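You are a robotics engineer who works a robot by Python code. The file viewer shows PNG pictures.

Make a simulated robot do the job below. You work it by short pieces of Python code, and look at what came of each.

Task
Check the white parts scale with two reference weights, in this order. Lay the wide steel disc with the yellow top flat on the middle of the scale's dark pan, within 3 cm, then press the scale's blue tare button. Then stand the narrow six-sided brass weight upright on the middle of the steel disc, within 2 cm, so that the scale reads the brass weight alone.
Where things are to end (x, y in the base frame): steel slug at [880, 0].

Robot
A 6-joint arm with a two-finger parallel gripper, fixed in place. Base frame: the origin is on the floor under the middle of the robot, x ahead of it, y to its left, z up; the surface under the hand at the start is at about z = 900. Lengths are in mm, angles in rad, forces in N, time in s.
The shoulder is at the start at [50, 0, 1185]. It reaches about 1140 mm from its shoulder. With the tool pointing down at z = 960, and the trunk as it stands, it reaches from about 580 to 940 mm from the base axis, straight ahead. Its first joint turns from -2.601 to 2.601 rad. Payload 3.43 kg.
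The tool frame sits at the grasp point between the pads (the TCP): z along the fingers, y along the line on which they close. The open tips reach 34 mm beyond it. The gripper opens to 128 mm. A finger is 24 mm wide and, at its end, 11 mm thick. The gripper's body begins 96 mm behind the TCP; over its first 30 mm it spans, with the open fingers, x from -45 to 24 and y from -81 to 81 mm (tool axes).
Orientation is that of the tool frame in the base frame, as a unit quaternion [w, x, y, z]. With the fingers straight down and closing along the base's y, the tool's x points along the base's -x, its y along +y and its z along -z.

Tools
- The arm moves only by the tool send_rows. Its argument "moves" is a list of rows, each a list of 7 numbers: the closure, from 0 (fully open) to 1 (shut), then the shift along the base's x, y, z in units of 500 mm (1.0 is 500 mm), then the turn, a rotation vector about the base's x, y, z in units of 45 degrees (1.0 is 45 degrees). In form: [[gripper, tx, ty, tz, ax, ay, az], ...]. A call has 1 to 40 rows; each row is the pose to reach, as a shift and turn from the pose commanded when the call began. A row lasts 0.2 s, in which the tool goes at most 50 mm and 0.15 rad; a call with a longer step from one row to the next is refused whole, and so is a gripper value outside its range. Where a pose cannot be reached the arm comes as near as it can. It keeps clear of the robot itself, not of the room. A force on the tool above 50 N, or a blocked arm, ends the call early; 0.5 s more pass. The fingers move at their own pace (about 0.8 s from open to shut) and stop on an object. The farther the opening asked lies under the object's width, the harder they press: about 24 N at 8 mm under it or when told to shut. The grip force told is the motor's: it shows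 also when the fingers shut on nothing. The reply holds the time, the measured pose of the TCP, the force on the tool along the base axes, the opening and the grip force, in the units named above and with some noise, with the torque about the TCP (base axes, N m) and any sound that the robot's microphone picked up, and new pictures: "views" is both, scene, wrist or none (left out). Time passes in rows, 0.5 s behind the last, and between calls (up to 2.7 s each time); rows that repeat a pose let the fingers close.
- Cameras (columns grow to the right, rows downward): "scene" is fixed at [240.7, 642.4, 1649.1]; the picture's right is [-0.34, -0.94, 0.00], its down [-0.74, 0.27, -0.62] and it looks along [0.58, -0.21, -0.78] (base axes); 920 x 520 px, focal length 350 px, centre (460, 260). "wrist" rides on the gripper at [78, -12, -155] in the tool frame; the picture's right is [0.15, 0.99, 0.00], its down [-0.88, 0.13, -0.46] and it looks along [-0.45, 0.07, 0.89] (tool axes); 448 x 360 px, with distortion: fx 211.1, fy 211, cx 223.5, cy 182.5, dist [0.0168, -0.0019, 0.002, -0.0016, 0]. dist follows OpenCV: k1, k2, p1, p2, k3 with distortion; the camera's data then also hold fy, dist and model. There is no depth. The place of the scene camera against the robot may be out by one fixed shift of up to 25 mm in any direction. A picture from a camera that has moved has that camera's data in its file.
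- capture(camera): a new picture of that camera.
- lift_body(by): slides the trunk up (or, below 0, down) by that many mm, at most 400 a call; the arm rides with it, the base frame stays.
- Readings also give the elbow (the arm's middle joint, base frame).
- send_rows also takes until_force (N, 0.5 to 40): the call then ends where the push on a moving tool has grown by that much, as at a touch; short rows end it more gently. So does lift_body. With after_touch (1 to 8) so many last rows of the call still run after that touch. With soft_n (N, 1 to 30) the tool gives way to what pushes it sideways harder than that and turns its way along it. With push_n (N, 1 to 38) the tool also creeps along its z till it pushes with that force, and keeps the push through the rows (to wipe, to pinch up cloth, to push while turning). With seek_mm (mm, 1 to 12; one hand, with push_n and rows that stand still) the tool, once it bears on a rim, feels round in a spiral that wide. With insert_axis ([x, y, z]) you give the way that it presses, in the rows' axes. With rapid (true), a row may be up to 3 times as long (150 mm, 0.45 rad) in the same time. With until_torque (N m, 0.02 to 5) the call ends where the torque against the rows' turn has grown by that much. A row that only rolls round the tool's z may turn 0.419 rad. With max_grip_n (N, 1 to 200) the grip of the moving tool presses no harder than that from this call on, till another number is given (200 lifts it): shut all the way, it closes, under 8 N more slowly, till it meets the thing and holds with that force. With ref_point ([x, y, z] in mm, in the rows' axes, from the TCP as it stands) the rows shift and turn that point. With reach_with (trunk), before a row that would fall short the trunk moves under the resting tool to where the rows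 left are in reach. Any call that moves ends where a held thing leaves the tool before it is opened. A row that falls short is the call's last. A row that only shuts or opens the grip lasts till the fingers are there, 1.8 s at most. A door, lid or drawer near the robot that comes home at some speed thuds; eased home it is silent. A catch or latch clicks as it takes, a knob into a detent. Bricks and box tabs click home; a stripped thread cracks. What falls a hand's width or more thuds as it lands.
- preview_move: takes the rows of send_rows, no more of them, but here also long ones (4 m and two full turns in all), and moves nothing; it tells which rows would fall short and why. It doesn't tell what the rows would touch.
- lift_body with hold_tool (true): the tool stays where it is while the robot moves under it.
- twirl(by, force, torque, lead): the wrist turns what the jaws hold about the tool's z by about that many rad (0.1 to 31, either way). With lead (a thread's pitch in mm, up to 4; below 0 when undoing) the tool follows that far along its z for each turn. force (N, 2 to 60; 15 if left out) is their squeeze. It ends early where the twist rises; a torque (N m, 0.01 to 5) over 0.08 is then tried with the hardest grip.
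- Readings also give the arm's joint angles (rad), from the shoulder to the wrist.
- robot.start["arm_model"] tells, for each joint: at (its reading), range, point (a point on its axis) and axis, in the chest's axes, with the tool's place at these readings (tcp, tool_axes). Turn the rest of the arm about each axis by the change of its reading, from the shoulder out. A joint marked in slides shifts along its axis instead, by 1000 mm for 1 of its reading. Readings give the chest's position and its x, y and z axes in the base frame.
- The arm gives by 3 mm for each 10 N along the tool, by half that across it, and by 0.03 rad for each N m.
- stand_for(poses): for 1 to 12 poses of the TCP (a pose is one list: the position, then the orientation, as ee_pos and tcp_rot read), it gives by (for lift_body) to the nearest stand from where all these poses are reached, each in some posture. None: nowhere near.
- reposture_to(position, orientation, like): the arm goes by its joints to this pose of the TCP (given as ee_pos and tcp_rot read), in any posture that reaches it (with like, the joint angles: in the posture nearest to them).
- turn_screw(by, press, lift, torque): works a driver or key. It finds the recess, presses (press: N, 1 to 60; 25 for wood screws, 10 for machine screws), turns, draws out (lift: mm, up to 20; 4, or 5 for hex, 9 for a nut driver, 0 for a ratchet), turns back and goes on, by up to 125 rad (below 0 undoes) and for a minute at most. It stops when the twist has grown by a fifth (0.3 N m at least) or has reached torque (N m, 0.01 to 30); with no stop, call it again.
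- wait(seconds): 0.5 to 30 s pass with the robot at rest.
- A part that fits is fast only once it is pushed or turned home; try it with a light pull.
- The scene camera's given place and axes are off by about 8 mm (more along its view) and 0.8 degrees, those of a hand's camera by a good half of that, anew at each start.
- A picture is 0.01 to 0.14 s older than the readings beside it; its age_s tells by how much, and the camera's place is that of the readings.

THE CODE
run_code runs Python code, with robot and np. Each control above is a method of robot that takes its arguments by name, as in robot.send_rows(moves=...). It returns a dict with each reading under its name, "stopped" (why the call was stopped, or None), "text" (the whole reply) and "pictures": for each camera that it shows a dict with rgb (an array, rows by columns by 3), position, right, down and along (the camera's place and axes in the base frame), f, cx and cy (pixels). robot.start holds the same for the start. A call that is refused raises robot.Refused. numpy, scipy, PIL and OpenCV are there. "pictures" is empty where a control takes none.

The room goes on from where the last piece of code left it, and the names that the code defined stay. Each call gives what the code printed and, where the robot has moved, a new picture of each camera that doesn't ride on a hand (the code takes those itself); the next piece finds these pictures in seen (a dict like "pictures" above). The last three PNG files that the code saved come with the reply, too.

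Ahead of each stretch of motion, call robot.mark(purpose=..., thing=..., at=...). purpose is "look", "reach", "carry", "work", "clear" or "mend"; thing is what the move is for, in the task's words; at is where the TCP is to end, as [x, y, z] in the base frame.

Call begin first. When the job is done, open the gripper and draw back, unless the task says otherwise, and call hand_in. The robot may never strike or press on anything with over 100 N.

Request:
begin()

```text
The code runs in /workdir/runs/start0.
t: 0.0
ee_pos: [812.1, -149.7, 1114.7]
tcp_rot: [0.0, 0.0, 1.0, 0.0]
contact_force: [0.0, -0.2, -0.4]
torque: [-0.01, 0.02, 0.02]
gripper_width: 128.2
grip_force: 0.1
joint angles: [0.194, 1.792, 0.0, 0.276, 0.0, -1.792, -0.194]
elbow: [714.9, -131.9, 1338.8]
trunk travel left (down, up): [-660.0, 50.0]
chest position: [0.8, -0.4, 1185.8]
chest axes: [[1.0, 0.0, 0.0], [0.0, 1.0, 0.0], [0.0, 0.0, 1.0]]
at 0 s; pictures: scene
```

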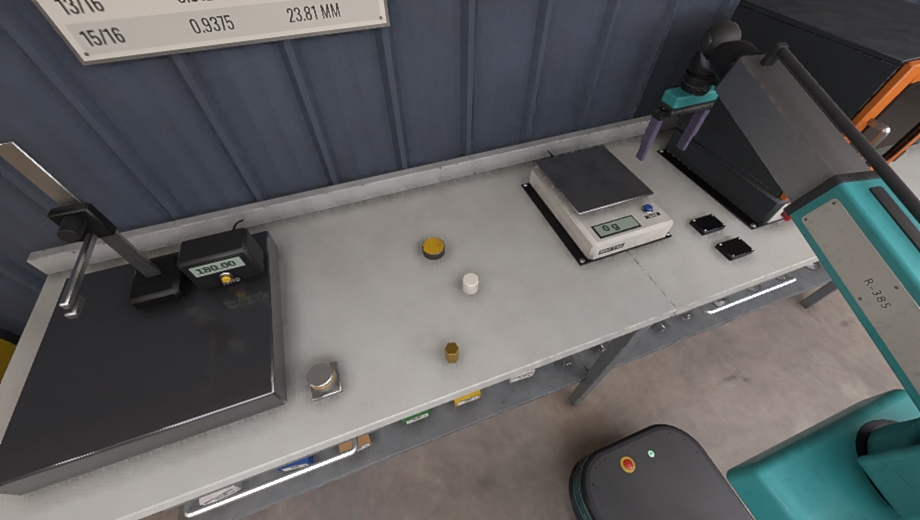

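```python
from PIL import Image
import cv2
print(robot.start.keys())
print(robot.start['arm_model'])
r=robot.capture(camera='scene'); S=r['pictures']['scene']
r=robot.capture(camera='wrist'); W=r['pictures']['wrist']
print({k:v for k,v in S.items() if k!='rgb'})
print({k:v for k,v in W.items() if k!='rgb'})
def crop(p,box,s,name):
    im=Image.fromarray(np.asarray(p['rgb']).astype(np.uint8)).crop(box)
    im.resize((im.width*s,im.height*s),Image.BICUBIC).save(name)
crop(S,(400,215,520,385),6,'a.png')
crop(S,(510,130,690,280),6,'b.png')
crop(W,(0,0,448,360),2,'c.png')
```

```text
dict_keys(['stopped', 'text', 't', 'ee_pos', 'tcp_rot', 'contact_force', 'torque', 'gripper_width', 'grip_force', 'joint angles', 'elbow', 'trunk travel left (down, up)', 'chest position', 'chest axes', 'pictures', 'arm_model'])
{'at': [0.19303, 1.79263, 0.0, 0.27576, 0.0, -1.79263, -0.19303], 'range': [[-2.56563, 2.56563], [0.66323, 2.40855], [0.0, 0.0], [0.0, 0.38397], [-2.86234, 2.86234], [-2.00713, 2.00713], [-3.00197, 3.00197]], 'point': [[50.1, 0.0, -129.8], [50.1, 0.0, 0.2], [433.0, -74.9, 88.1], [716.2, -130.2, 153.2], [716.2, -130.2, 153.2], [811.9, -148.9, 175.2], [811.9, -149.0, 110.2]], 'axis': [[0.0, 0.0, -1.0], [-0.1919, -0.9814, 0.0], [0.0, 0.0, 0.0], [0.9574, -0.1872, 0.2199], [0.9574, -0.1872, 0.2199], [-0.1919, -0.9814, 0.0001], [-0.0001, 0.0, -1.0]], 'slides': [False, False, False, True, False, False, False], 'tcp': [811.9, -149.0, -70.8], 'tool_axes': [[-1.0, 0.0, 0.0001], [0.0, 1.0, 0.0], [-0.0001, 0.0, -1.0]]}
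{'position': array([ 240.7,  642.4, 1649.1]), 'right': array([-0.3432, -0.9393,  0.    ]), 'down': array([-0.7367,  0.2692, -0.6204]), 'along': array([ 0.5827, -0.2129, -0.7843]), 'f': 350.0, 'cx': 460.0, 'cy': 260.0, 'age_s': 0.132}
{'position': array([ 735.3, -161. , 1269.4]), 'right': array([-0.1451,  0.9894, -0.    ]), 'down': array([0.8807, 0.1292, 0.4556]), 'along': array([ 0.4508,  0.0662, -0.8902]), 'f': 211.1, 'cx': 223.5, 'cy': 182.5, 'fy': 211.0, 'dist': array([ 0.0168, -0.0019,  0.002 , -0.0016,  0.    ]), 'model': 'radial', 'age_s': 0.135}
at 0 s; pictures: a.png, b.png, c.png
```

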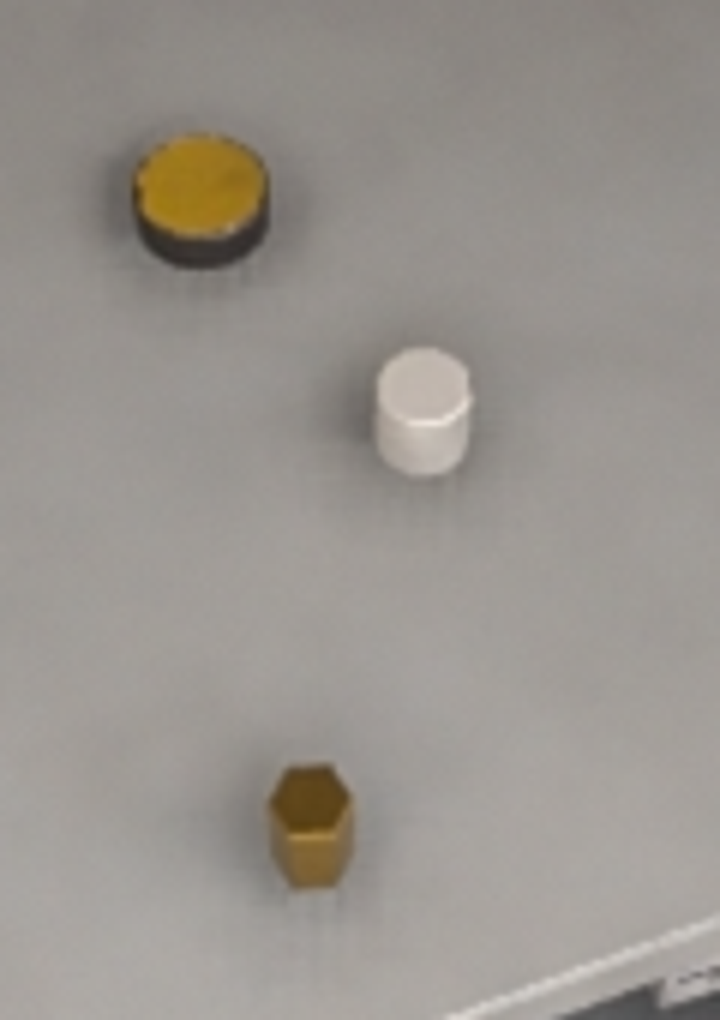

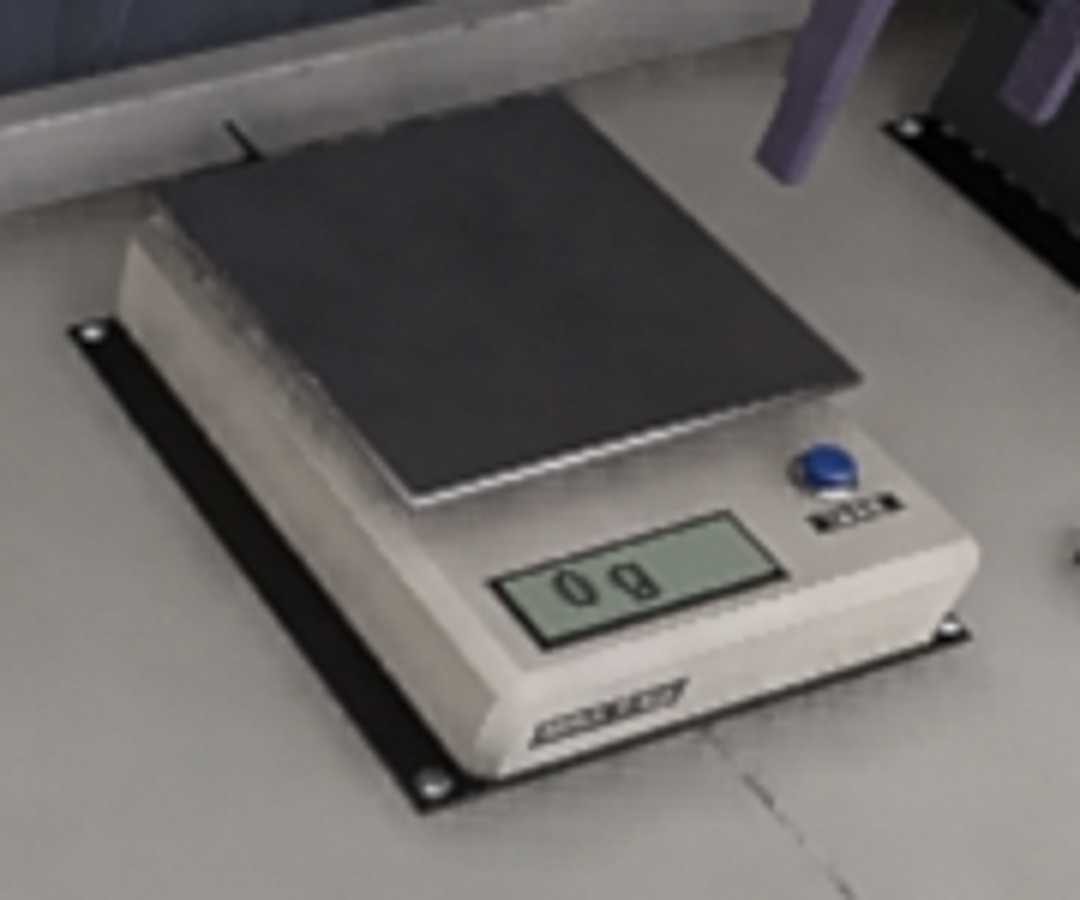

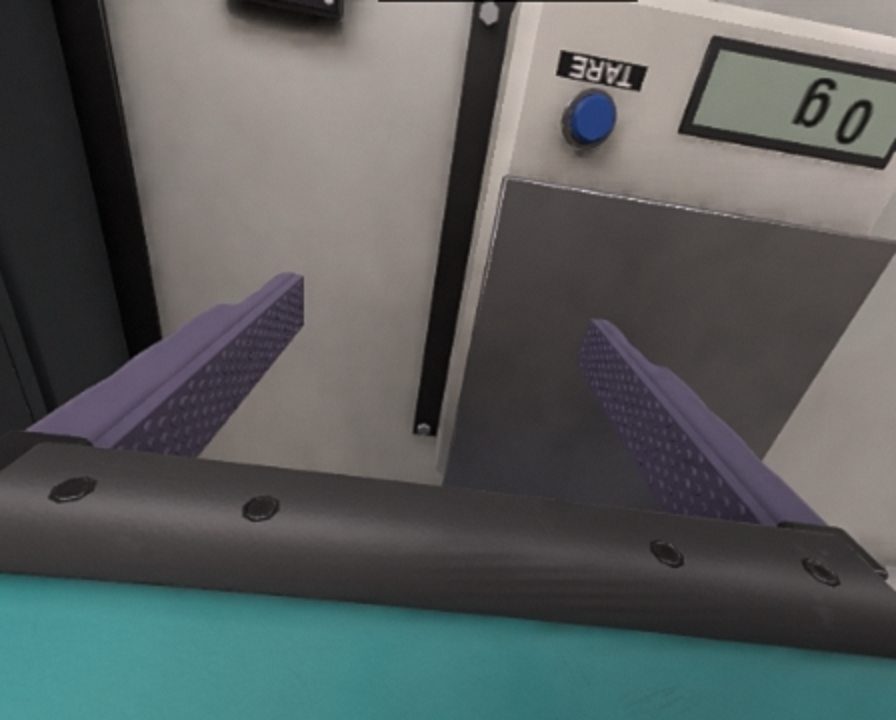

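```python
def ray(p,u,v):
    if 'dist' in p:
        K=np.array([[p['f'],0,p['cx']],[0,p['fy'],p['cy']],[0,0,1]])
        x,y=cv2.undistortPoints(np.array([[[u,v]]],float),K,np.array(p['dist']))[0,0]
    else:
        x,y=(u-p['cx'])/p['f'],(v-p['cy'])/p['f']
    d=x*np.array(p['right'])+y*np.array(p['down'])+np.array(p['along'])
    return np.array(p['position'],float),d/np.linalg.norm(d)
def onz(p,u,v,z):
    o,d=ray(p,u,v); return o+d*(z-o[2])/d[2]
def proj(p,X):
    X=np.atleast_2d(X)-np.array(p['position'])
    c=np.stack([X@p['right'],X@p['down'],X@p['along']],1)
    K=np.array([[p['f'],0,p['cx']],[0,p.get('fy',p['f']),p['cy']],[0,0,1]])
    return cv2.projectPoints(c,np.zeros(3),np.zeros(3),K,np.array(p.get('dist',np.zeros(5))))[0][:,0]
def tri(rays):
    A=np.zeros((3,3));b=np.zeros(3)
    for o,d in rays:
        M=np.eye(3)-np.outer(d,d);A+=M;b+=M@o
    X=np.linalg.solve(A,b)
    return X.round(1),[round(float(np.linalg.norm(np.cross(X-o,d))),1) for o,d in rays]
np.set_printoptions(suppress=True,precision=2)
sb=lambda u,v:(510+u/6-.5,130+v/6-.5)
sa=lambda u,v:(400+u/6-.5,215+v/6-.5)
w2=lambda u,v:(u/2-.5,v/2-.5)
for n,s,w in [('panFR',(862,378),(506,177)),('panFL',(415,497),(899,240)),('btn',(830,462),(594,117)),('bolt',(948,627),(489,13)),('lcd1',(729,509),(678,132)),('lcd2',(790,576),(713,36)),('lcd3',(486,581),(885,169))]:
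    print(n,tri([ray(S,*sb(*s)),ray(W,*w2(*w))]))
for z in (960,970,980):
    print(z,[onz(S,*sb(*c),z) for c in [(862,378),(415,497),(152,188),(556,90)]])
print('base',[onz(S,*sb(*c),900) for c in [(972,637),(420,815),(66,330)]])
print('disc top',[onz(S,*sa(*c),922) for c in [(201,185),(133,187),(270,185),(201,132),(201,238)]],'bottom front',onz(S,*sa(203,268),900))
print('white top',onz(S,*sa(424,385),940),'bottom front',onz(S,*sa(422,476),900))
print('brass top',[onz(S,*sa(*c),945) for c in [(310,798),(268,802),(353,795),(310,764),(312,834)]],'bottom front',onz(S,*sa(314,888),900))
```

```text
panFR (array([ 751.9, -121.3, 1004. ]), [9.0, 9.0])
panFL (array([ 751.5,  120.5, 1006.4]), [8.2, 8.2])
btn (array([715.5, -78.2, 997.5]), [9.2, 9.2])
bolt (array([ 661.6, -141. ,  922.9]), [8.5, 8.5])
lcd1 (array([713.8, -25.3, 987.5]), [8.0, 8.0])
lcd2 (array([669.5, -24.8, 988.5]), [8.7, 8.7])
lcd3 (array([713.5, 103.8, 987.9]), [6.3, 6.3])
960 [array([ 795.76, -169.63,  960.  ]), array([798.7 ,  83.06, 960.  ]), array([1053.84,   87.51,  960.  ]), array([1056.83, -170.  ,  960.  ])]
970 [array([ 787.7 , -157.85,  970.  ]), array([790.6 ,  91.18, 970.  ]), array([1042.04,   95.56,  970.  ]), array([1044.99, -158.21,  970.  ])]
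980 [array([ 779.65, -146.06,  980.  ]), array([782.5,  99.3, 980. ]), array([1030.24,  103.61,  980.  ]), array([1033.14, -146.42,  980.  ])]
base [array([ 671.79, -165.38,  900.  ]), array([669.44, 142.69, 900.  ]), array([1026.45,  143.36,  900.  ])]
disc top [array([854.41, 496.92, 922.  ]), array([863.91, 526.42, 922.  ]), array([843.6 , 467.33, 922.  ]), array([885.55, 487.2 , 922.  ]), array([824.53, 506.25, 922.  ])] bottom front [825.   506.54 900.  ]
white top [703.47 446.49 940.  ] bottom front [685.97 453.17 900.  ]
brass top [array([545.89, 551.04, 945.  ]), array([549.6, 565.6, 945. ]), array([541.7 , 536.23, 945.  ]), array([558.23, 546.75, 945.  ]), array([532.88, 554.82, 945.  ])] bottom front [531.47 555.43 900.  ]
at 0 s; pictures: none, as the robot has not moved
```

```python
def avg(cam,n=6):
    ps=[robot.capture(camera=cam)['pictures'][cam] for _ in range(n)]
    p=dict(ps[-1]); p['rgb']=np.mean([q['rgb'].astype(float) for q in ps],0)
    for k in ('position','right','down','along'): p[k]=np.mean([q[k] for q in ps],0)
    return p
S=avg('scene'); W0=avg('wrist')
crop(S,(625,80,735,175),10,'a.png')
tips=[[812+dx,-149.3+dy,1114.7-34] for dy in (75,64,-64,-75) for dx in (-12,12)]
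print(np.c_[tips,(proj(S,tips)+.5-[625,80])*10,(proj(W0,tips)+.5)*2])
for z in (980,990,1000,1010):
    print(z,onz(W0,*w2(506,177),z),onz(W0,*w2(899,240),z),onz(W0,*w2(594,117),z))
crop(W0,(100,0,448,260),4,'c.png')
```

```text
[[ 800.    -74.3  1080.7   177.33  849.47  607.02  329.09]
 [ 824.    -74.3  1080.7   119.45  797.76  592.09  372.72]
 [ 800.    -85.3  1080.7   211.75  840.71  584.8   325.98]
 [ 824.    -85.3  1080.7   153.5   789.25  570.97  369.89]
 [ 800.   -213.3  1080.7   599.86  741.82  314.32  288.03]
 [ 824.   -213.3  1080.7   537.64  693.25  314.2   335.86]
 [ 800.   -224.3  1080.7   632.18  733.59  289.78  284.59]
 [ 824.   -224.3  1080.7   569.64  685.25  290.97  332.81]]
980 [ 744.97 -122.8   980.  ] [745.4  141.81 980.  ] [705.89 -78.14 980.  ]
990 [ 744.64 -124.12  990.  ] [745.05 131.35 990.  ] [706.91 -81.   990.  ]
1000 [ 744.3  -125.44 1000.  ] [ 744.7   120.89 1000.  ] [ 707.92  -83.86 1000.  ]
1010 [ 743.97 -126.76 1010.  ] [ 744.36  110.42 1010.  ] [ 708.94  -86.73 1010.  ]
at 0 s; pictures: a.png, c.png
```

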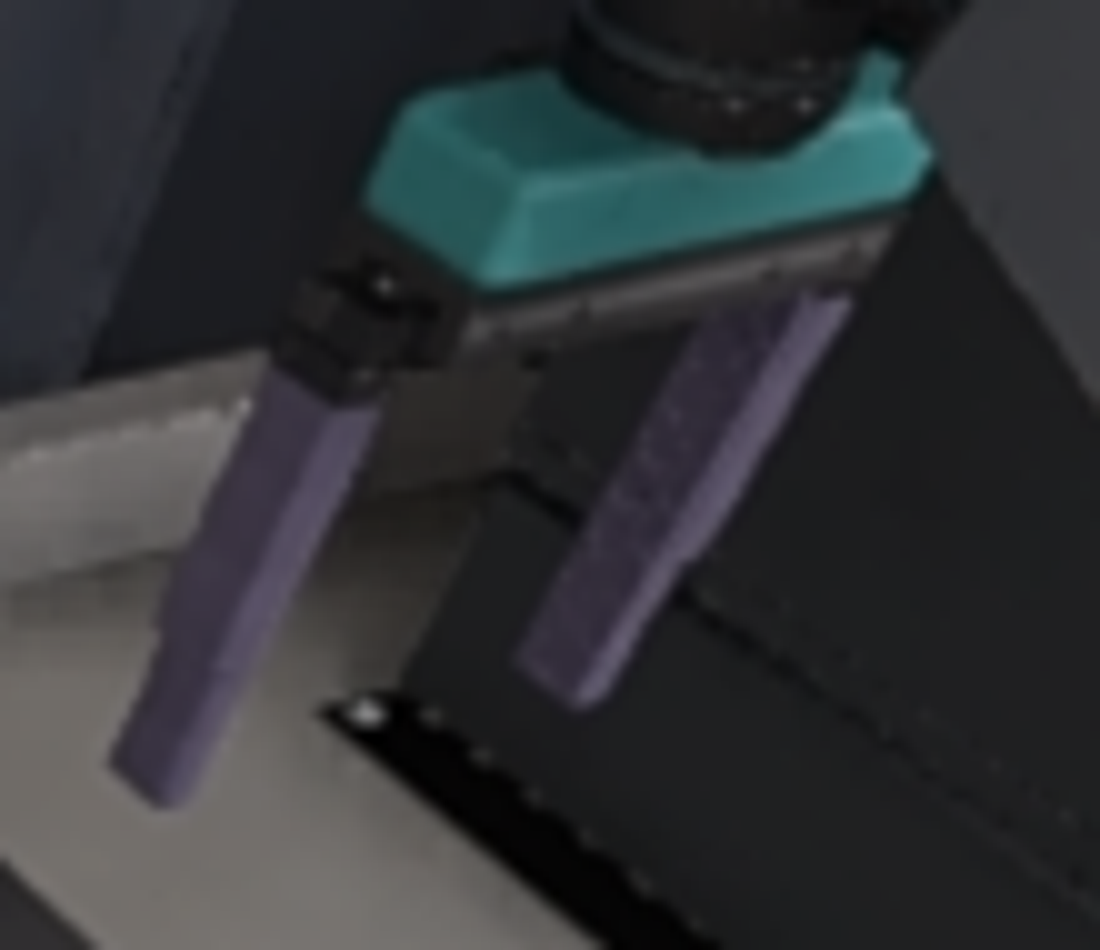

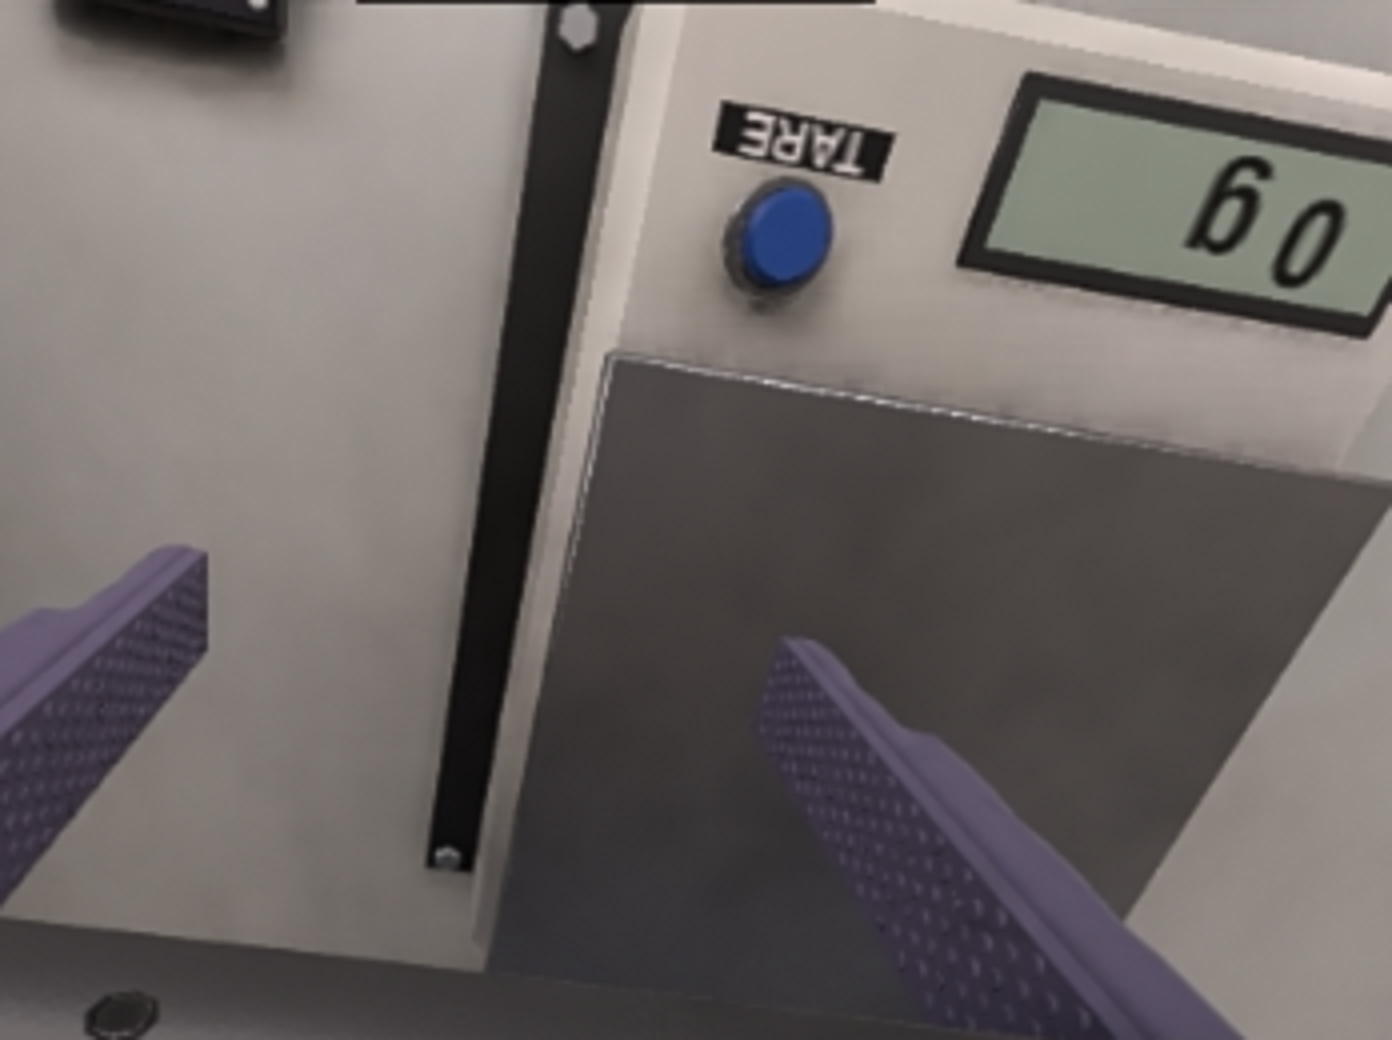

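```python
crop(S,(515,135,680,270),8,'a.png')
crop(S,(410,228,490,300),14,'b.png')
crop(S,(432,333,472,373),24,'c.png')
```

```text
at 0 s; pictures: a.png, b.png, c.png
```

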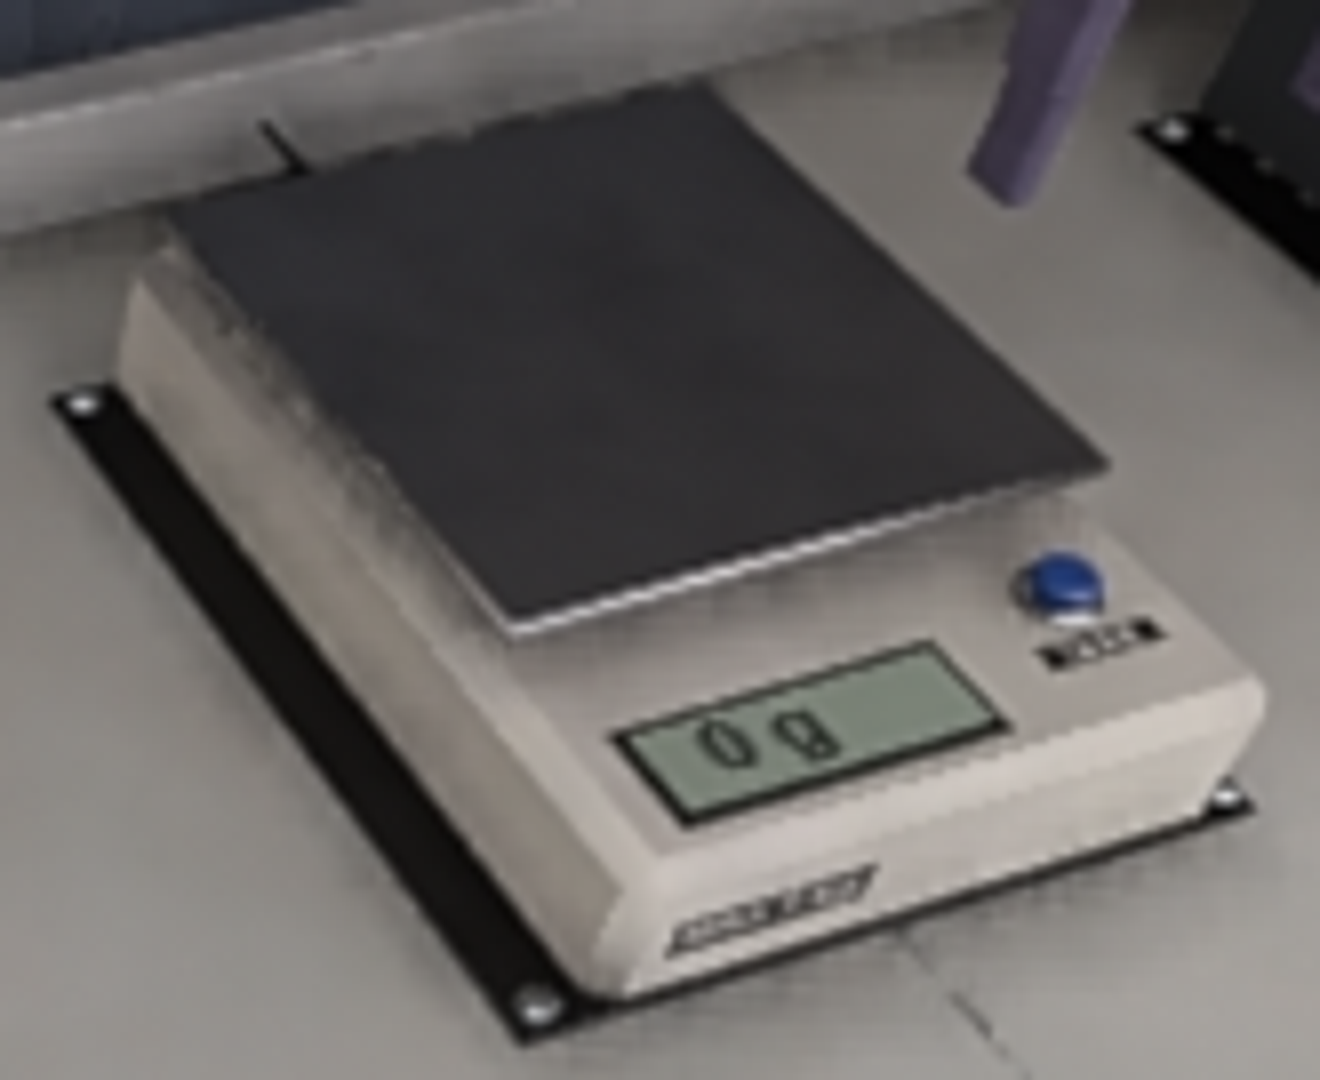

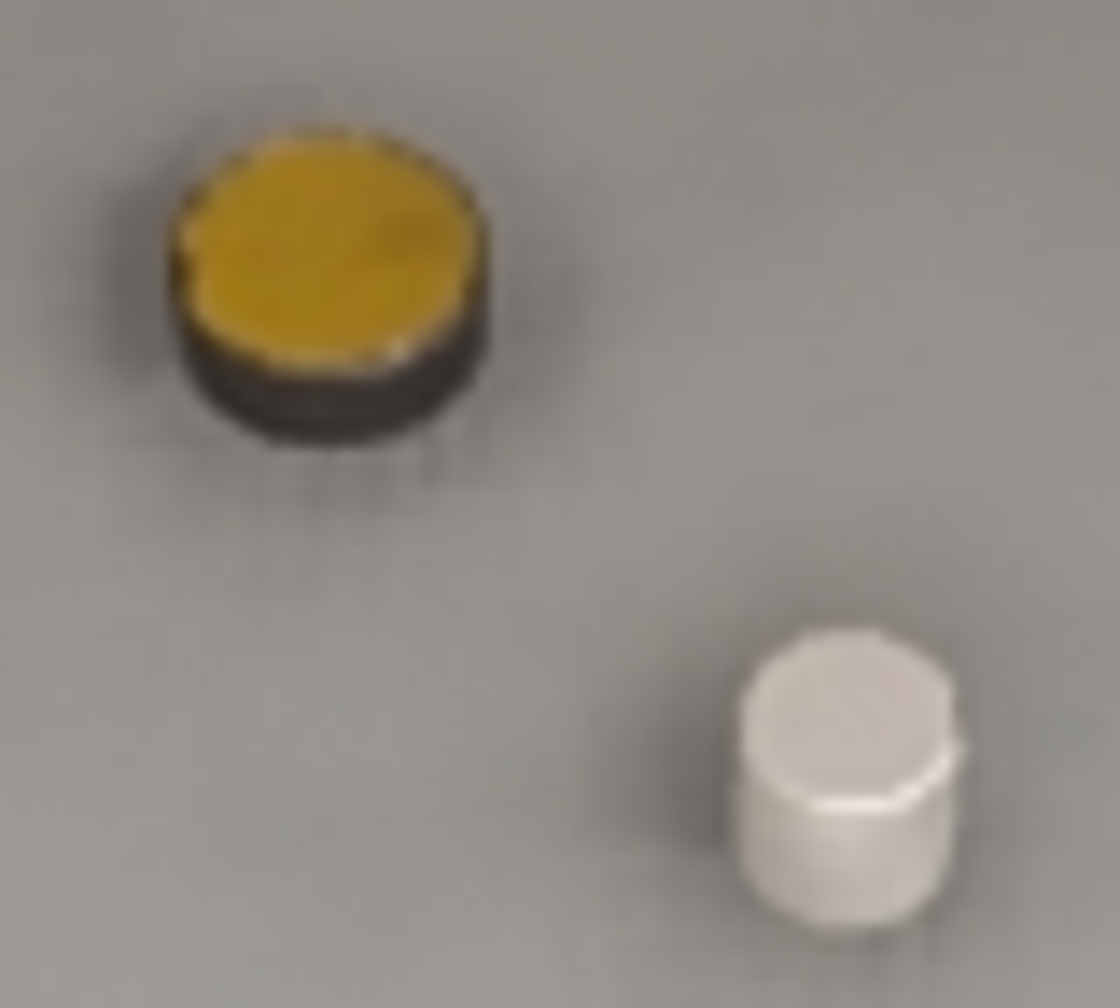

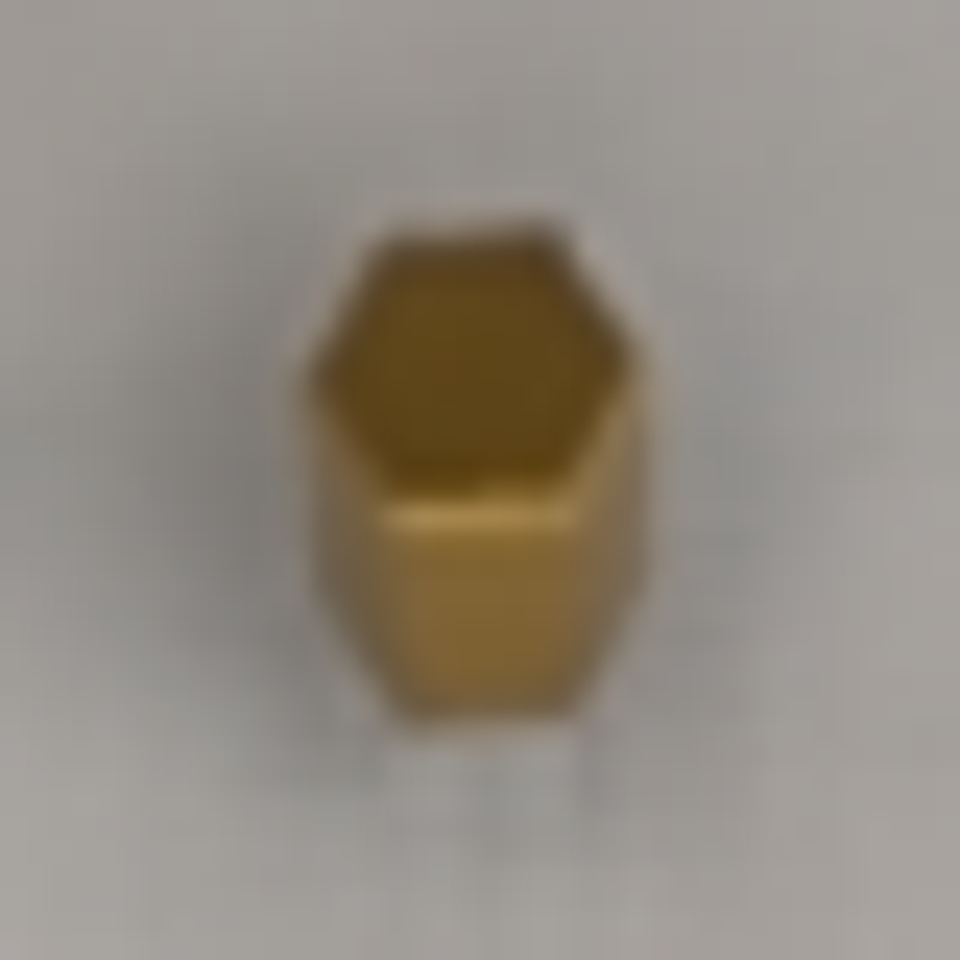

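```python
from scipy.optimize import least_squares
from scipy.spatial.transform import Rotation as R, Slerp
def corr(p,e):
    q=dict(p); A=np.stack([p['right'],p['down'],p['along']],1)
    q['position']=np.array(p['position'])+A@e[:3]
    B=A@R.from_rotvec(np.radians(e[3:6])).as_matrix()
    q['right'],q['down'],q['along']=B.T
    return q
def cp(x0,y0,s): return lambda u,v:(x0+u/s-.5,y0+v/s-.5)
s8=cp(515,135,8); w4=cp(100,0,4); s10=cp(625,80,10); s14=cp(410,228,14); s24=cp(432,333,24)
cams={'S':S,'W0':W0}
obs=[('S','panFR',s8(1112,464)),('W0','panFR',w4(609,354)),('S','panFL',s8(513,628)),('W0','panFL',w4(1408,486)),
('S','panBL',s8(160,212)),('S','panBR',s8(703,82)),
('S','btn',s8(1067,575)),('W0','btn',w4(790,233)),('S','boltFR',s8(1225,797)),('W0','boltFR',w4(578,25)),
('W0','boltBR',w4(447,857)),('S','boltFL',s8(538,1005)),('S','boltBL',s8(84,402)),
('S','lcd1',s8(932,638)),('W0','lcd1',w4(956,265)),('S','lcd2',s8(1015,727)),('W0','lcd2',w4(1026,71)),('S','lcd3',s8(608,735)),('W0','lcd3',w4(1370,339)),('S','lcd4',s8(685,831))]
known=[('S',[800,-73.3,1080.7],s10(165,810),.7),('S',[824,-73.3,1080.7],s10(108,762),.7),('S',[800,-214.3,1080.7],s10(578,712),.7),('S',[824,-214.3,1080.7],s10(515,660),.7),
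('W0',[800,-84.3,1080.7],w4(783,638),1.5),('W0',[824,-84.3,1080.7],w4(755,727),1.5),('W0',[800,-214.3,1080.7],w4(208,552),1.5),('W0',[824,-214.3,1080.7],w4(208,650),1.5)]
extra=[]
def BA(show=True):
    names=sorted({o[1] for o in obs})
    X0=[]
    for n in names:
        c,_,uv=[o for o in obs if o[1]==n][0]; X0.append(onz(cams[c],*uv,950))
    def unpack(x): return {k:corr(c,x[:6] if k[0]=='S' else x[6:12]) for k,c in cams.items()},dict(zip(names,x[12:].reshape(-1,3)))
    def f(x):
        C,P=unpack(x); r=[]
        for c,n,uv in obs: r+=list((proj(C[c],P[n])[0]-uv)/(.4 if c[0]=='S' else .7))
        for c,X,uv,s in known: r+=list((proj(C[c],np.array(X,float))[0]-uv)/s)
        r+=list(x[:12]/[14,14,16,.6,.6,.6,3,3,4,.4,.4,.4])
        for g in (['panFR','panFL','panBL','panBR'],['boltFR','boltFL','boltBL','boltBR'],['lcd1','lcd2','lcd3','lcd4']):
            z=np.array([P[n][2] for n in g]); r+=list((z-z.mean())/.3)
        for g in ('pan','bolt'):
            r+=list((P[g+'FR']+P[g+'BL']-P[g+'FL']-P[g+'BR'])[:2]/1)
            r.append(np.linalg.norm(P[g+'FR']-P[g+'BL'])-np.linalg.norm(P[g+'FL']-P[g+'BR']))
        r.append((P['boltFR'][2]-906)/6)
        r+=list((np.mean([P['pan'+k] for k in ('FR','FL','BL','BR')],0)[:2]-[880,0])/6)
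        for e in extra: r+=list(np.atleast_1d(e(P)))
        return np.array(r)
    s=least_squares(f,np.r_[np.zeros(12),np.ravel(X0)])
    C,P=unpack(s.x)
    if show:
        print('cost',s.cost,s.x[:12])
        for n in names: print(n,P[n])
    return C,P,s.x[:12]
C,P,E=BA()
Sc=C['S']
print('disc',[onz(Sc,*s14(*c),923) for c in [(329,250),(170,255),(490,248),(329,125),(329,375)]],onz(Sc,*s14(332,447),900))
hx=np.array([onz(Sc,*s24(*c),945) for c in [(385,228),(560,220),(645,360),(572,512),(390,517),(300,378)]]);print(hx,hx.mean(0),onz(Sc,*s24(488,728),900))
print([ (np.degrees(np.arctan2(*(hx[i]-hx[i+3])[1::-1])),np.linalg.norm(hx[i]-hx[i+3])) for i in range(3)])
```

```text
cost 11.73053245988774 [-16.07  19.49 -19.93   0.23   0.39   0.16   1.24   2.4    9.19  -0.33
  -0.08  -0.27]
boltBL [1002.07  143.09  904.96]
boltBR [1000.6  -146.56  904.99]
boltFL [661.56 144.66 905.02]
boltFR [ 659.91 -144.8   904.97]
btn [714.81 -79.49 985.08]
lcd1 [714.04 -25.79 974.32]
lcd2 [668.02 -25.21 974.31]
lcd3 [714.42 105.9  974.28]
lcd4 [667.29 107.1  974.3 ]
panBL [1002.28  124.95  993.45]
panBR [1002.39 -124.53  993.51]
panFL [752.42 124.8  993.57]
panFR [ 752.27 -124.55  993.43]
disc [array([838.92, 513.1 , 923.  ]), array([848.51, 542.84, 923.  ]), array([828.44, 483.19, 923.  ]), array([870.67, 502.98, 923.  ]), array([808.48, 522.81, 923.  ])] [809.32 523.29 900.  ]
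[[543.54 572.76 945.  ]
 [538.76 557.6  945.  ]
 [523.35 555.06 945.  ]
 [512.1  566.12 945.  ]
 [517.28 581.42 945.  ]
 [532.49 584.67 945.  ]] [527.92 569.61 945.  ] [513.51 574.23 900.  ]
[(np.float64(11.92661606178018), np.float64(32.13487582681581)), (np.float64(-47.95934752530723), np.float64(32.07702167377272)), (np.float64(-107.15730231637502), np.float64(30.99349237505774))]
at 0 s; pictures: none, as the robot has not moved
```

```python
R0=R.from_quat([0,1,0,0])
def ori(yaw,tilt=0): return R.from_euler('z',yaw,degrees=True)*R.from_euler('y',-tilt,degrees=True)*R0
def wq(r): q=r.as_quat(); return [q[3],*q[:3]]
cmd={'p':np.array([812.,-149.3,1114.7]),'R':R0,'g':0.}
def row(p,r,g): return [float(g),*((np.array(p)-cmd['p'])/500).tolist(),*((r*cmd['R'].inv()).as_rotvec()/(np.pi/4)).tolist()]
D=np.array([839,513,912.])
for t in (0,10,13,16):
    o=ori(33,t); p=D-o.apply([0,0,27.5])
    print(t,p,robot.preview_move(moves=[row(p+[-15,-10,90],o,0),row(p,o,0)])['text'])
for p,o in [([874,0,1035],ori(0,13)),([715,-80,1015],ori(0,0)),([528,570,945],ori(12,0)),([528,570,945],ori(72,0))]:
    print(p,robot.preview_move(moves=[row(p,o,0)])['text'])
```

```text
0 [839.  513.  939.5] would fall short: row 1, 2 (row 1: joint 3 at its end (1 is at the shoulder); short by 56.0 mm and 0.035 rad; no clear posture reaches the last pose from here; it does with the tool turned by [0.279, -0.436, 0.0] rad about the base axes; with reach_with the robot looks for a place from which the rows are in reach)
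10 [835.   510.4  939.08] every row is in reach
13 [833.81 509.63 938.8 ] every row is in reach
16 [832.64 508.87 938.43] every row is in reach
[874, 0, 1035] every row is in reach
[715, -80, 1015] every row is in reach
[528, 570, 945] every row is in reach
[528, 570, 945] every row is in reach
at 0 s; pictures: scene
```

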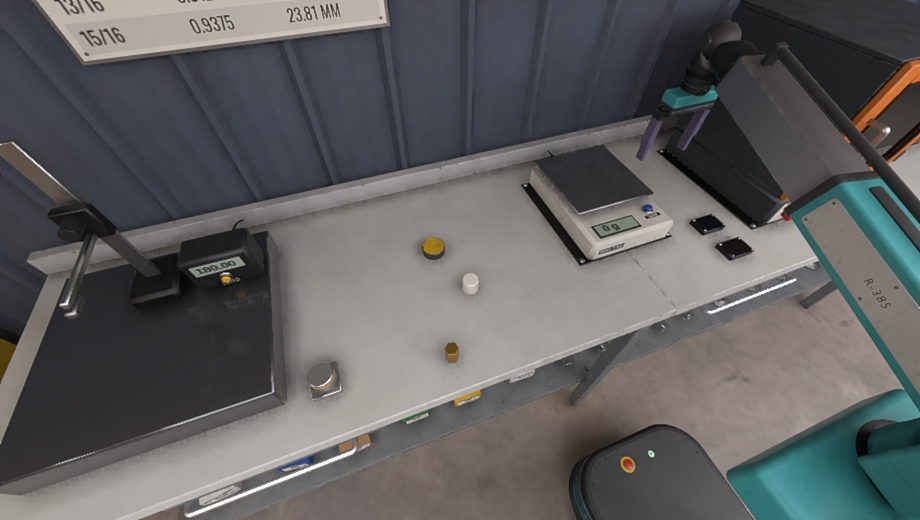

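```python
from math import comb
def plan(ctrl,o=None,g=None,step=42,rs=(0,1),gs=(0,1),nmin=3,ease=(True,True)):
    pts=np.array([cmd['p']]+[np.array(c,float) for c in ctrl]); n=len(pts)-1
    t=np.linspace(0,1,600)[:,None]
    B=sum(comb(n,i)*t**i*(1-t)**(n-i)*pts[i] for i in range(n+1))
    L=np.r_[0,np.cumsum(np.linalg.norm(np.diff(B,axis=0),axis=1))]
    o=cmd['R'] if o is None else o; g=cmd['g'] if g is None else g
    dr=(o*cmd['R'].inv()).as_rotvec()
    sm=lambda s,a:(lambda x:x*x*(3-2*x))(np.clip((s-a[0])/(a[1]-a[0]),0,1))
    for N in range(nmin,41):
        k=np.arange(N)+.5; v=np.ones(N)
        if ease[0]: v=np.minimum(v,k/2.5)
        if ease[1]: v=np.minimum(v,(N-k)/3)
        s=np.cumsum(v)/v.sum()
        if (v.max()/v.sum())*L[-1]<=step and np.diff(np.r_[0,sm(s,rs)]).max()*np.linalg.norm(dr)<=.13: break
    return [(np.array([np.interp(x*L[-1],L,B[:,j]) for j in range(3)]),R.from_rotvec(dr*sm(x,rs))*cmd['R'],cmd['g']+(g-cmd['g'])*sm(x,gs)) for x in s]
def run(ps,check=True,**kw):
    rows=[row(*q) for q in ps]
    if check:
        t=robot.preview_move(moves=rows)['text']
        if 'every row is in reach' not in t: raise RuntimeError(t)
    r=robot.send_rows(moves=rows,**kw)
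    cmd['p'],cmd['R'],cmd['g']=ps[-1]
    if r['stopped']: cmd['p']=np.array(r['ee_pos'],float)
    print(r['text']); return r
G=lambda w:1-w/128
oD=ori(33,13); pD=D-oD.apply([0,0,27.5]); pre=pD-oD.apply([0,0,70])
ps=plan([[840,250,1125],pD-oD.apply([0,0,170]),pre],oD,G(100),step=46,rs=(0,.95),gs=(.4,.9))
print(np.array([q[0] for q in ps]))
robot.mark(purpose='reach',thing='steel disc',at=pD.tolist())
r=run(ps)
W1=avg('wrist'); S1=avg('scene')
crop(W1,(0,0,448,300),3,'a.png'); crop(S1,(370,150,510,300),7,'b.png')
```

```text
[[ 812.62 -140.34 1114.93]
 [ 814.37 -113.43 1115.55]
 [ 816.91  -68.57 1116.38]
 [ 818.99  -23.68 1116.92]
 [ 820.6    21.24 1117.1 ]
 [ 821.75   66.16 1116.86]
 [ 822.43  111.1  1116.11]
 [ 822.65  156.02 1114.75]
 [ 822.42  200.91 1112.63]
 [ 821.75  245.74 1109.54]
 [ 820.67  290.46 1105.19]
 [ 819.25  334.96 1099.13]
 [ 817.6   379.05 1090.62]
 [ 815.99  422.22 1078.3 ]
 [ 815.13  462.86 1059.35]
 [ 816.5   490.38 1034.36]
 [ 819.28  499.69 1014.24]
 [ 820.61  501.05 1007.  ]]
t: 4.0
ee_pos: [817.7, 501.5, 1007.7]
tcp_rot: [0.107, -0.282, 0.953, 0.032]
contact_force: [0.9, -0.7, 0.0]
torque: [-0.06, 0.04, 0.02]
gripper_width: 101.1
grip_force: 0.0
joint angles: [-0.576, 1.641, 0.0, 0.344, 0.002, -1.415, 0.002]
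elbow: [688.2, 414.8, 1238.3]
joints allow a turn about the tool's z of: [2.967, -2.967]
trunk travel left (down, up): [-660.0, 50.0]
chest position: [0.8, -0.3, 1185.8]
chest axes: [[1.0, 0.0, 0.0001], [0.0, 1.0, 0.0], [-0.0001, 0.0, 1.0]]
at 4 s; pictures: scene, a.png, b.png
```

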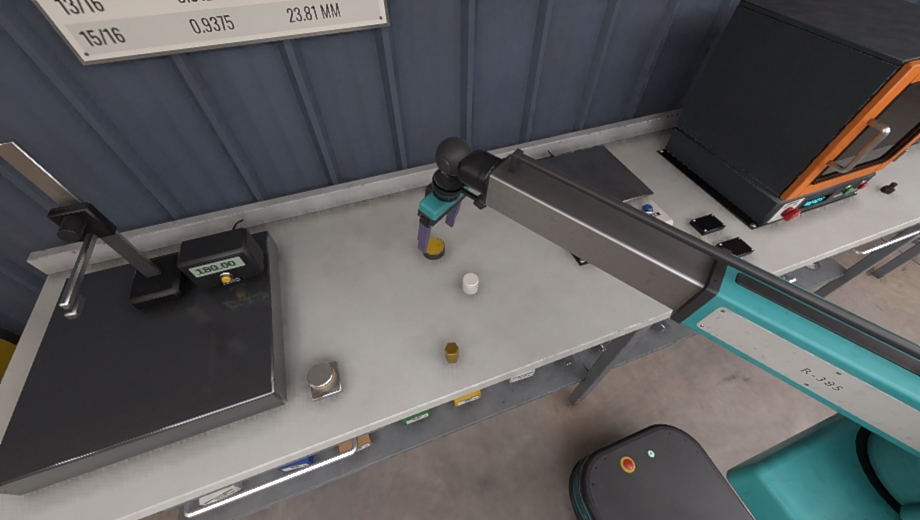

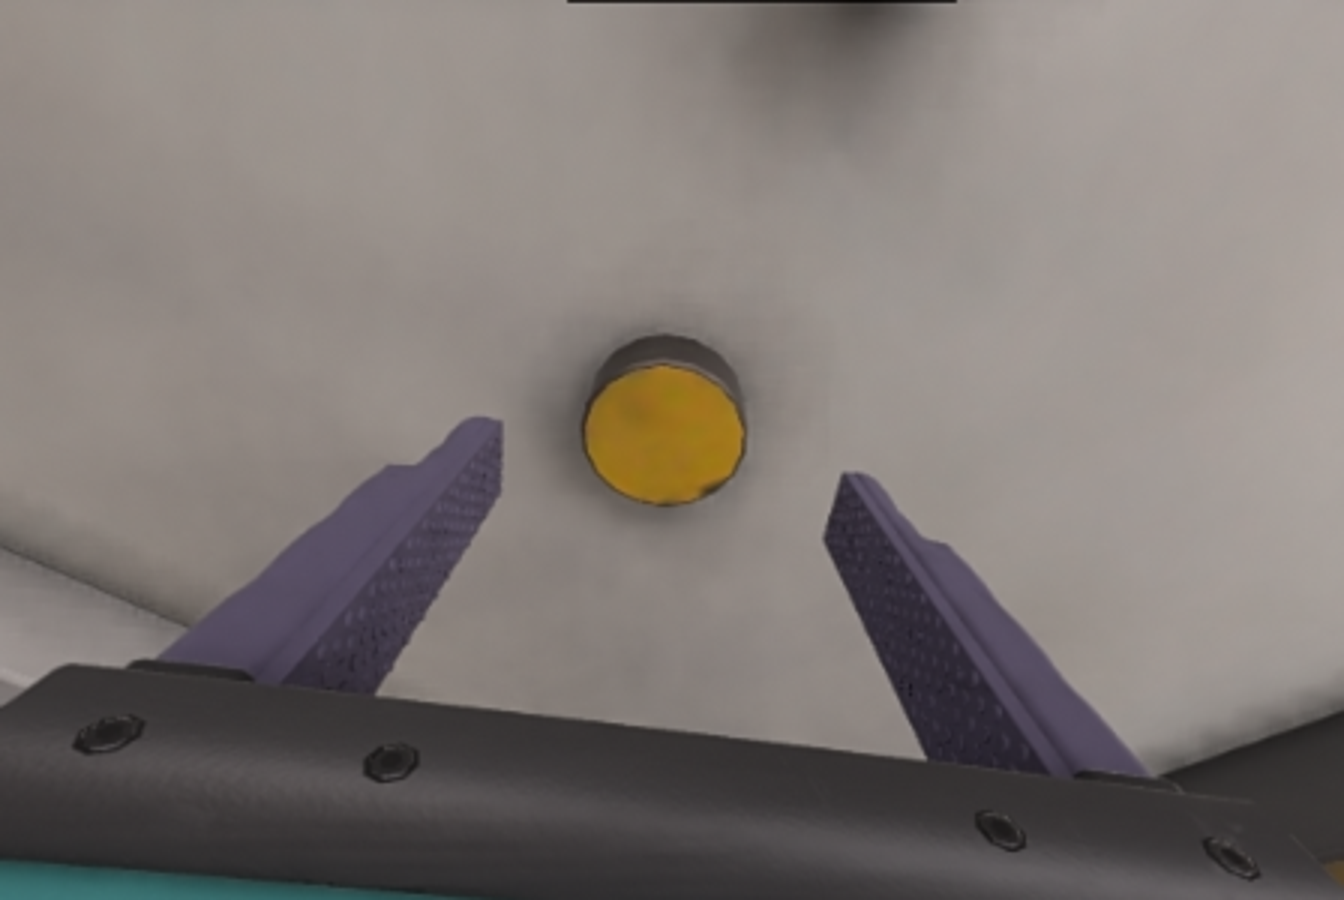

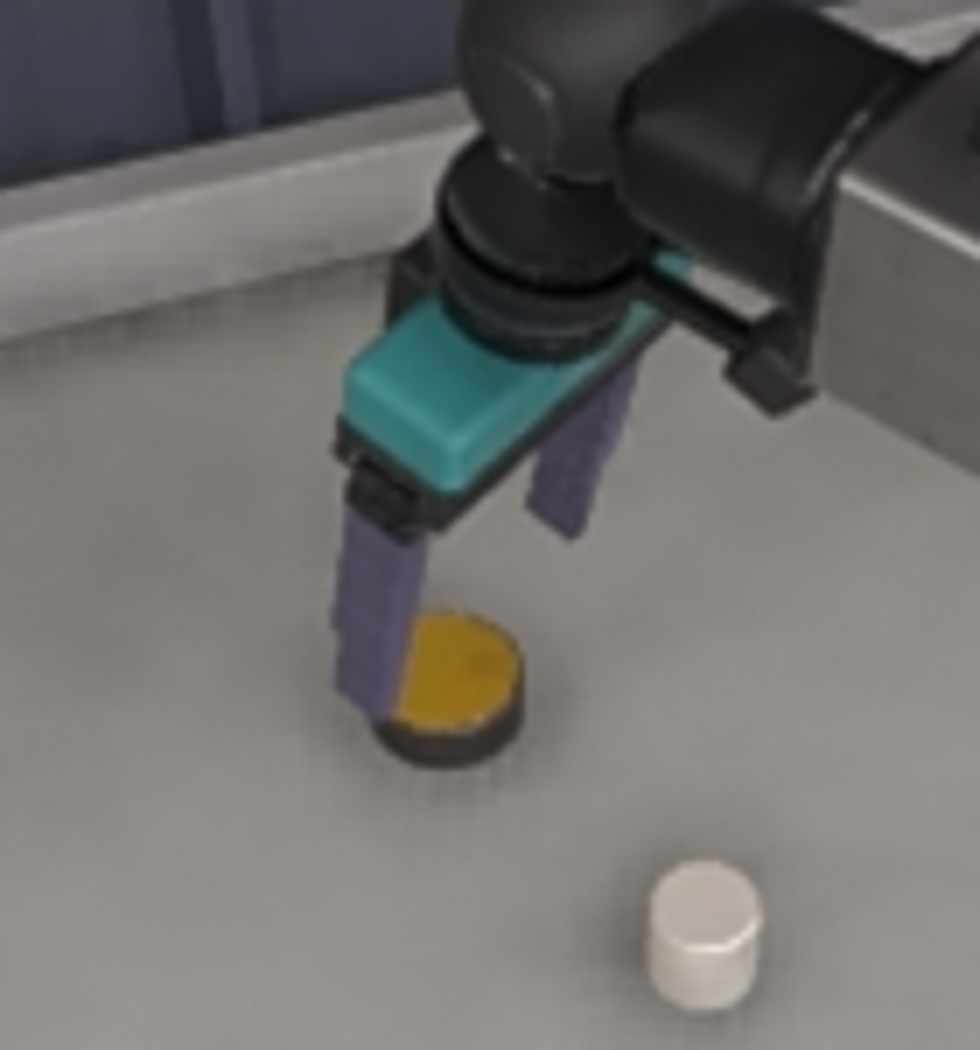

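```python
def pose(r): q=r['tcp_rot']; return np.array(r['ee_pos'],float),R.from_quat([*q[1:],q[0]])
rc=robot.capture(camera='wrist'); print(rc['text'])
p1,o1=pose(rc if 'ee_pos' in rc else r)
w3=cp(0,0,3); s7=cp(370,150,7)
cams['W1']=W1
T=lambda x,y,z:p1+o1.apply([x,y,z])
known+=[('S',T(12,-51.5,34),s7(572,543),.7),('S',T(-12,-51.5,34),s7(525,508),.7),('S',T(12,62.5,34),s7(378,723),.7),('S',T(-12,62.5,34),s7(334,688),.7),
('W1',T(12,51.5,34),w3(845,473),1.5),('W1',T(-12,51.5,34),w3(823,540),1.5),('W1',T(12,-51.5,34),w3(503,421),1.5),('W1',T(-12,-51.5,34),w3(501,494),1.5)]
for Wc in (W1,corr(W1,E[6:])):
    pts=np.array([onz(Wc,*w3(*c),923) for c in [(582,433),(747,433),(665,361),(665,507)]]);print(pts,np.linalg.norm(pts[0]-pts[1]),np.linalg.norm(pts[2]-pts[3]),pts[2:].mean(0),(proj(Wc,pts[2:].mean(0))+.5)*3, onz(Wc,*w3(666,334),900))
obs+=[('S','disc',s14(329,248)),('W1','disc',w3(664.5,437.5))]
C,P,E=BA()
```

```text
taken
[[854.24 480.87 923.  ]
 [811.13 528.48 923.  ]
 [810.26 485.85 923.  ]
 [859.47 528.12 923.  ]] 64.22854223906604 64.87333937496689 [834.87 506.99 923.  ] [[665.01 440.17]] [809.9  484.85 900.  ]
[[858.12 486.16 923.  ]
 [815.7  532.51 923.  ]
 [814.96 490.83 923.  ]
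 [863.14 532.44 923.  ]] 62.82504539422052 63.65796693154424 [839.05 511.64 923.  ] [[665.01 440.23]] [814.94 490.   900.  ]
cost 13.848935712492501 [-14.2   19.46 -18.53   0.23   0.36   0.09   1.84   2.46   8.87  -0.35
  -0.09  -0.36]
boltBL [1001.12  143.08  905.72]
boltBR [1000.11 -145.9   905.75]
boltFL [661.24 144.17 905.79]
boltFR [ 659.99 -144.62  905.73]
btn [714.66 -79.28 985.74]
disc [838.41 511.44 922.71]
lcd1 [713.82 -25.69 975.01]
lcd2 [667.9  -25.18 975.01]
lcd3 [714.03 105.68 974.97]
lcd4 [666.98 106.82 975.  ]
panBL [1001.08  125.1   994.11]
panBR [1001.54 -123.83  994.16]
panFL [751.91 124.6  994.23]
panFR [ 752.11 -124.21  994.08]
at 4 s; pictures: none, as the robot has not moved
```

```python
D=np.array([838.5,511.3,912.5]); pD=D-oD.apply([0,0,27.5])
robot.mark(purpose='reach',thing='steel disc',at=pD.tolist())
ps=plan([pD],g=G(86),step=24)
ps+=[(pD,oD,1.0)]
r=run(ps); rg=r
W2=avg('wrist',3); S2=avg('scene',3)
crop(W2,(0,0,448,300),3,'a.png'); crop(S2,(370,150,510,300),7,'b.png')
```

```text
t: 6.7
ee_pos: [833.3, 507.8, 938.2]
tcp_rot: [0.108, -0.282, 0.953, 0.033]
contact_force: [0.4, -0.4, 0.9]
torque: [0.04, 0.07, 0.03]
gripper_width: 63.1
grip_force: 23.9
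joint angles: [-0.574, 1.564, 0.0, 0.36, 0.002, -1.337, 0.0]
elbow: [700.4, 421.1, 1179.6]
joints allow a turn about the tool's z of: [2.967, -2.967]
trunk travel left (down, up): [-660.0, 50.0]
chest position: [0.8, -0.4, 1185.8]
chest axes: [[1.0, 0.0, 0.0001], [0.0, 1.0, 0.0], [-0.0001, 0.0, 1.0]]
at 7 s; pictures: scene, a.png, b.png
```

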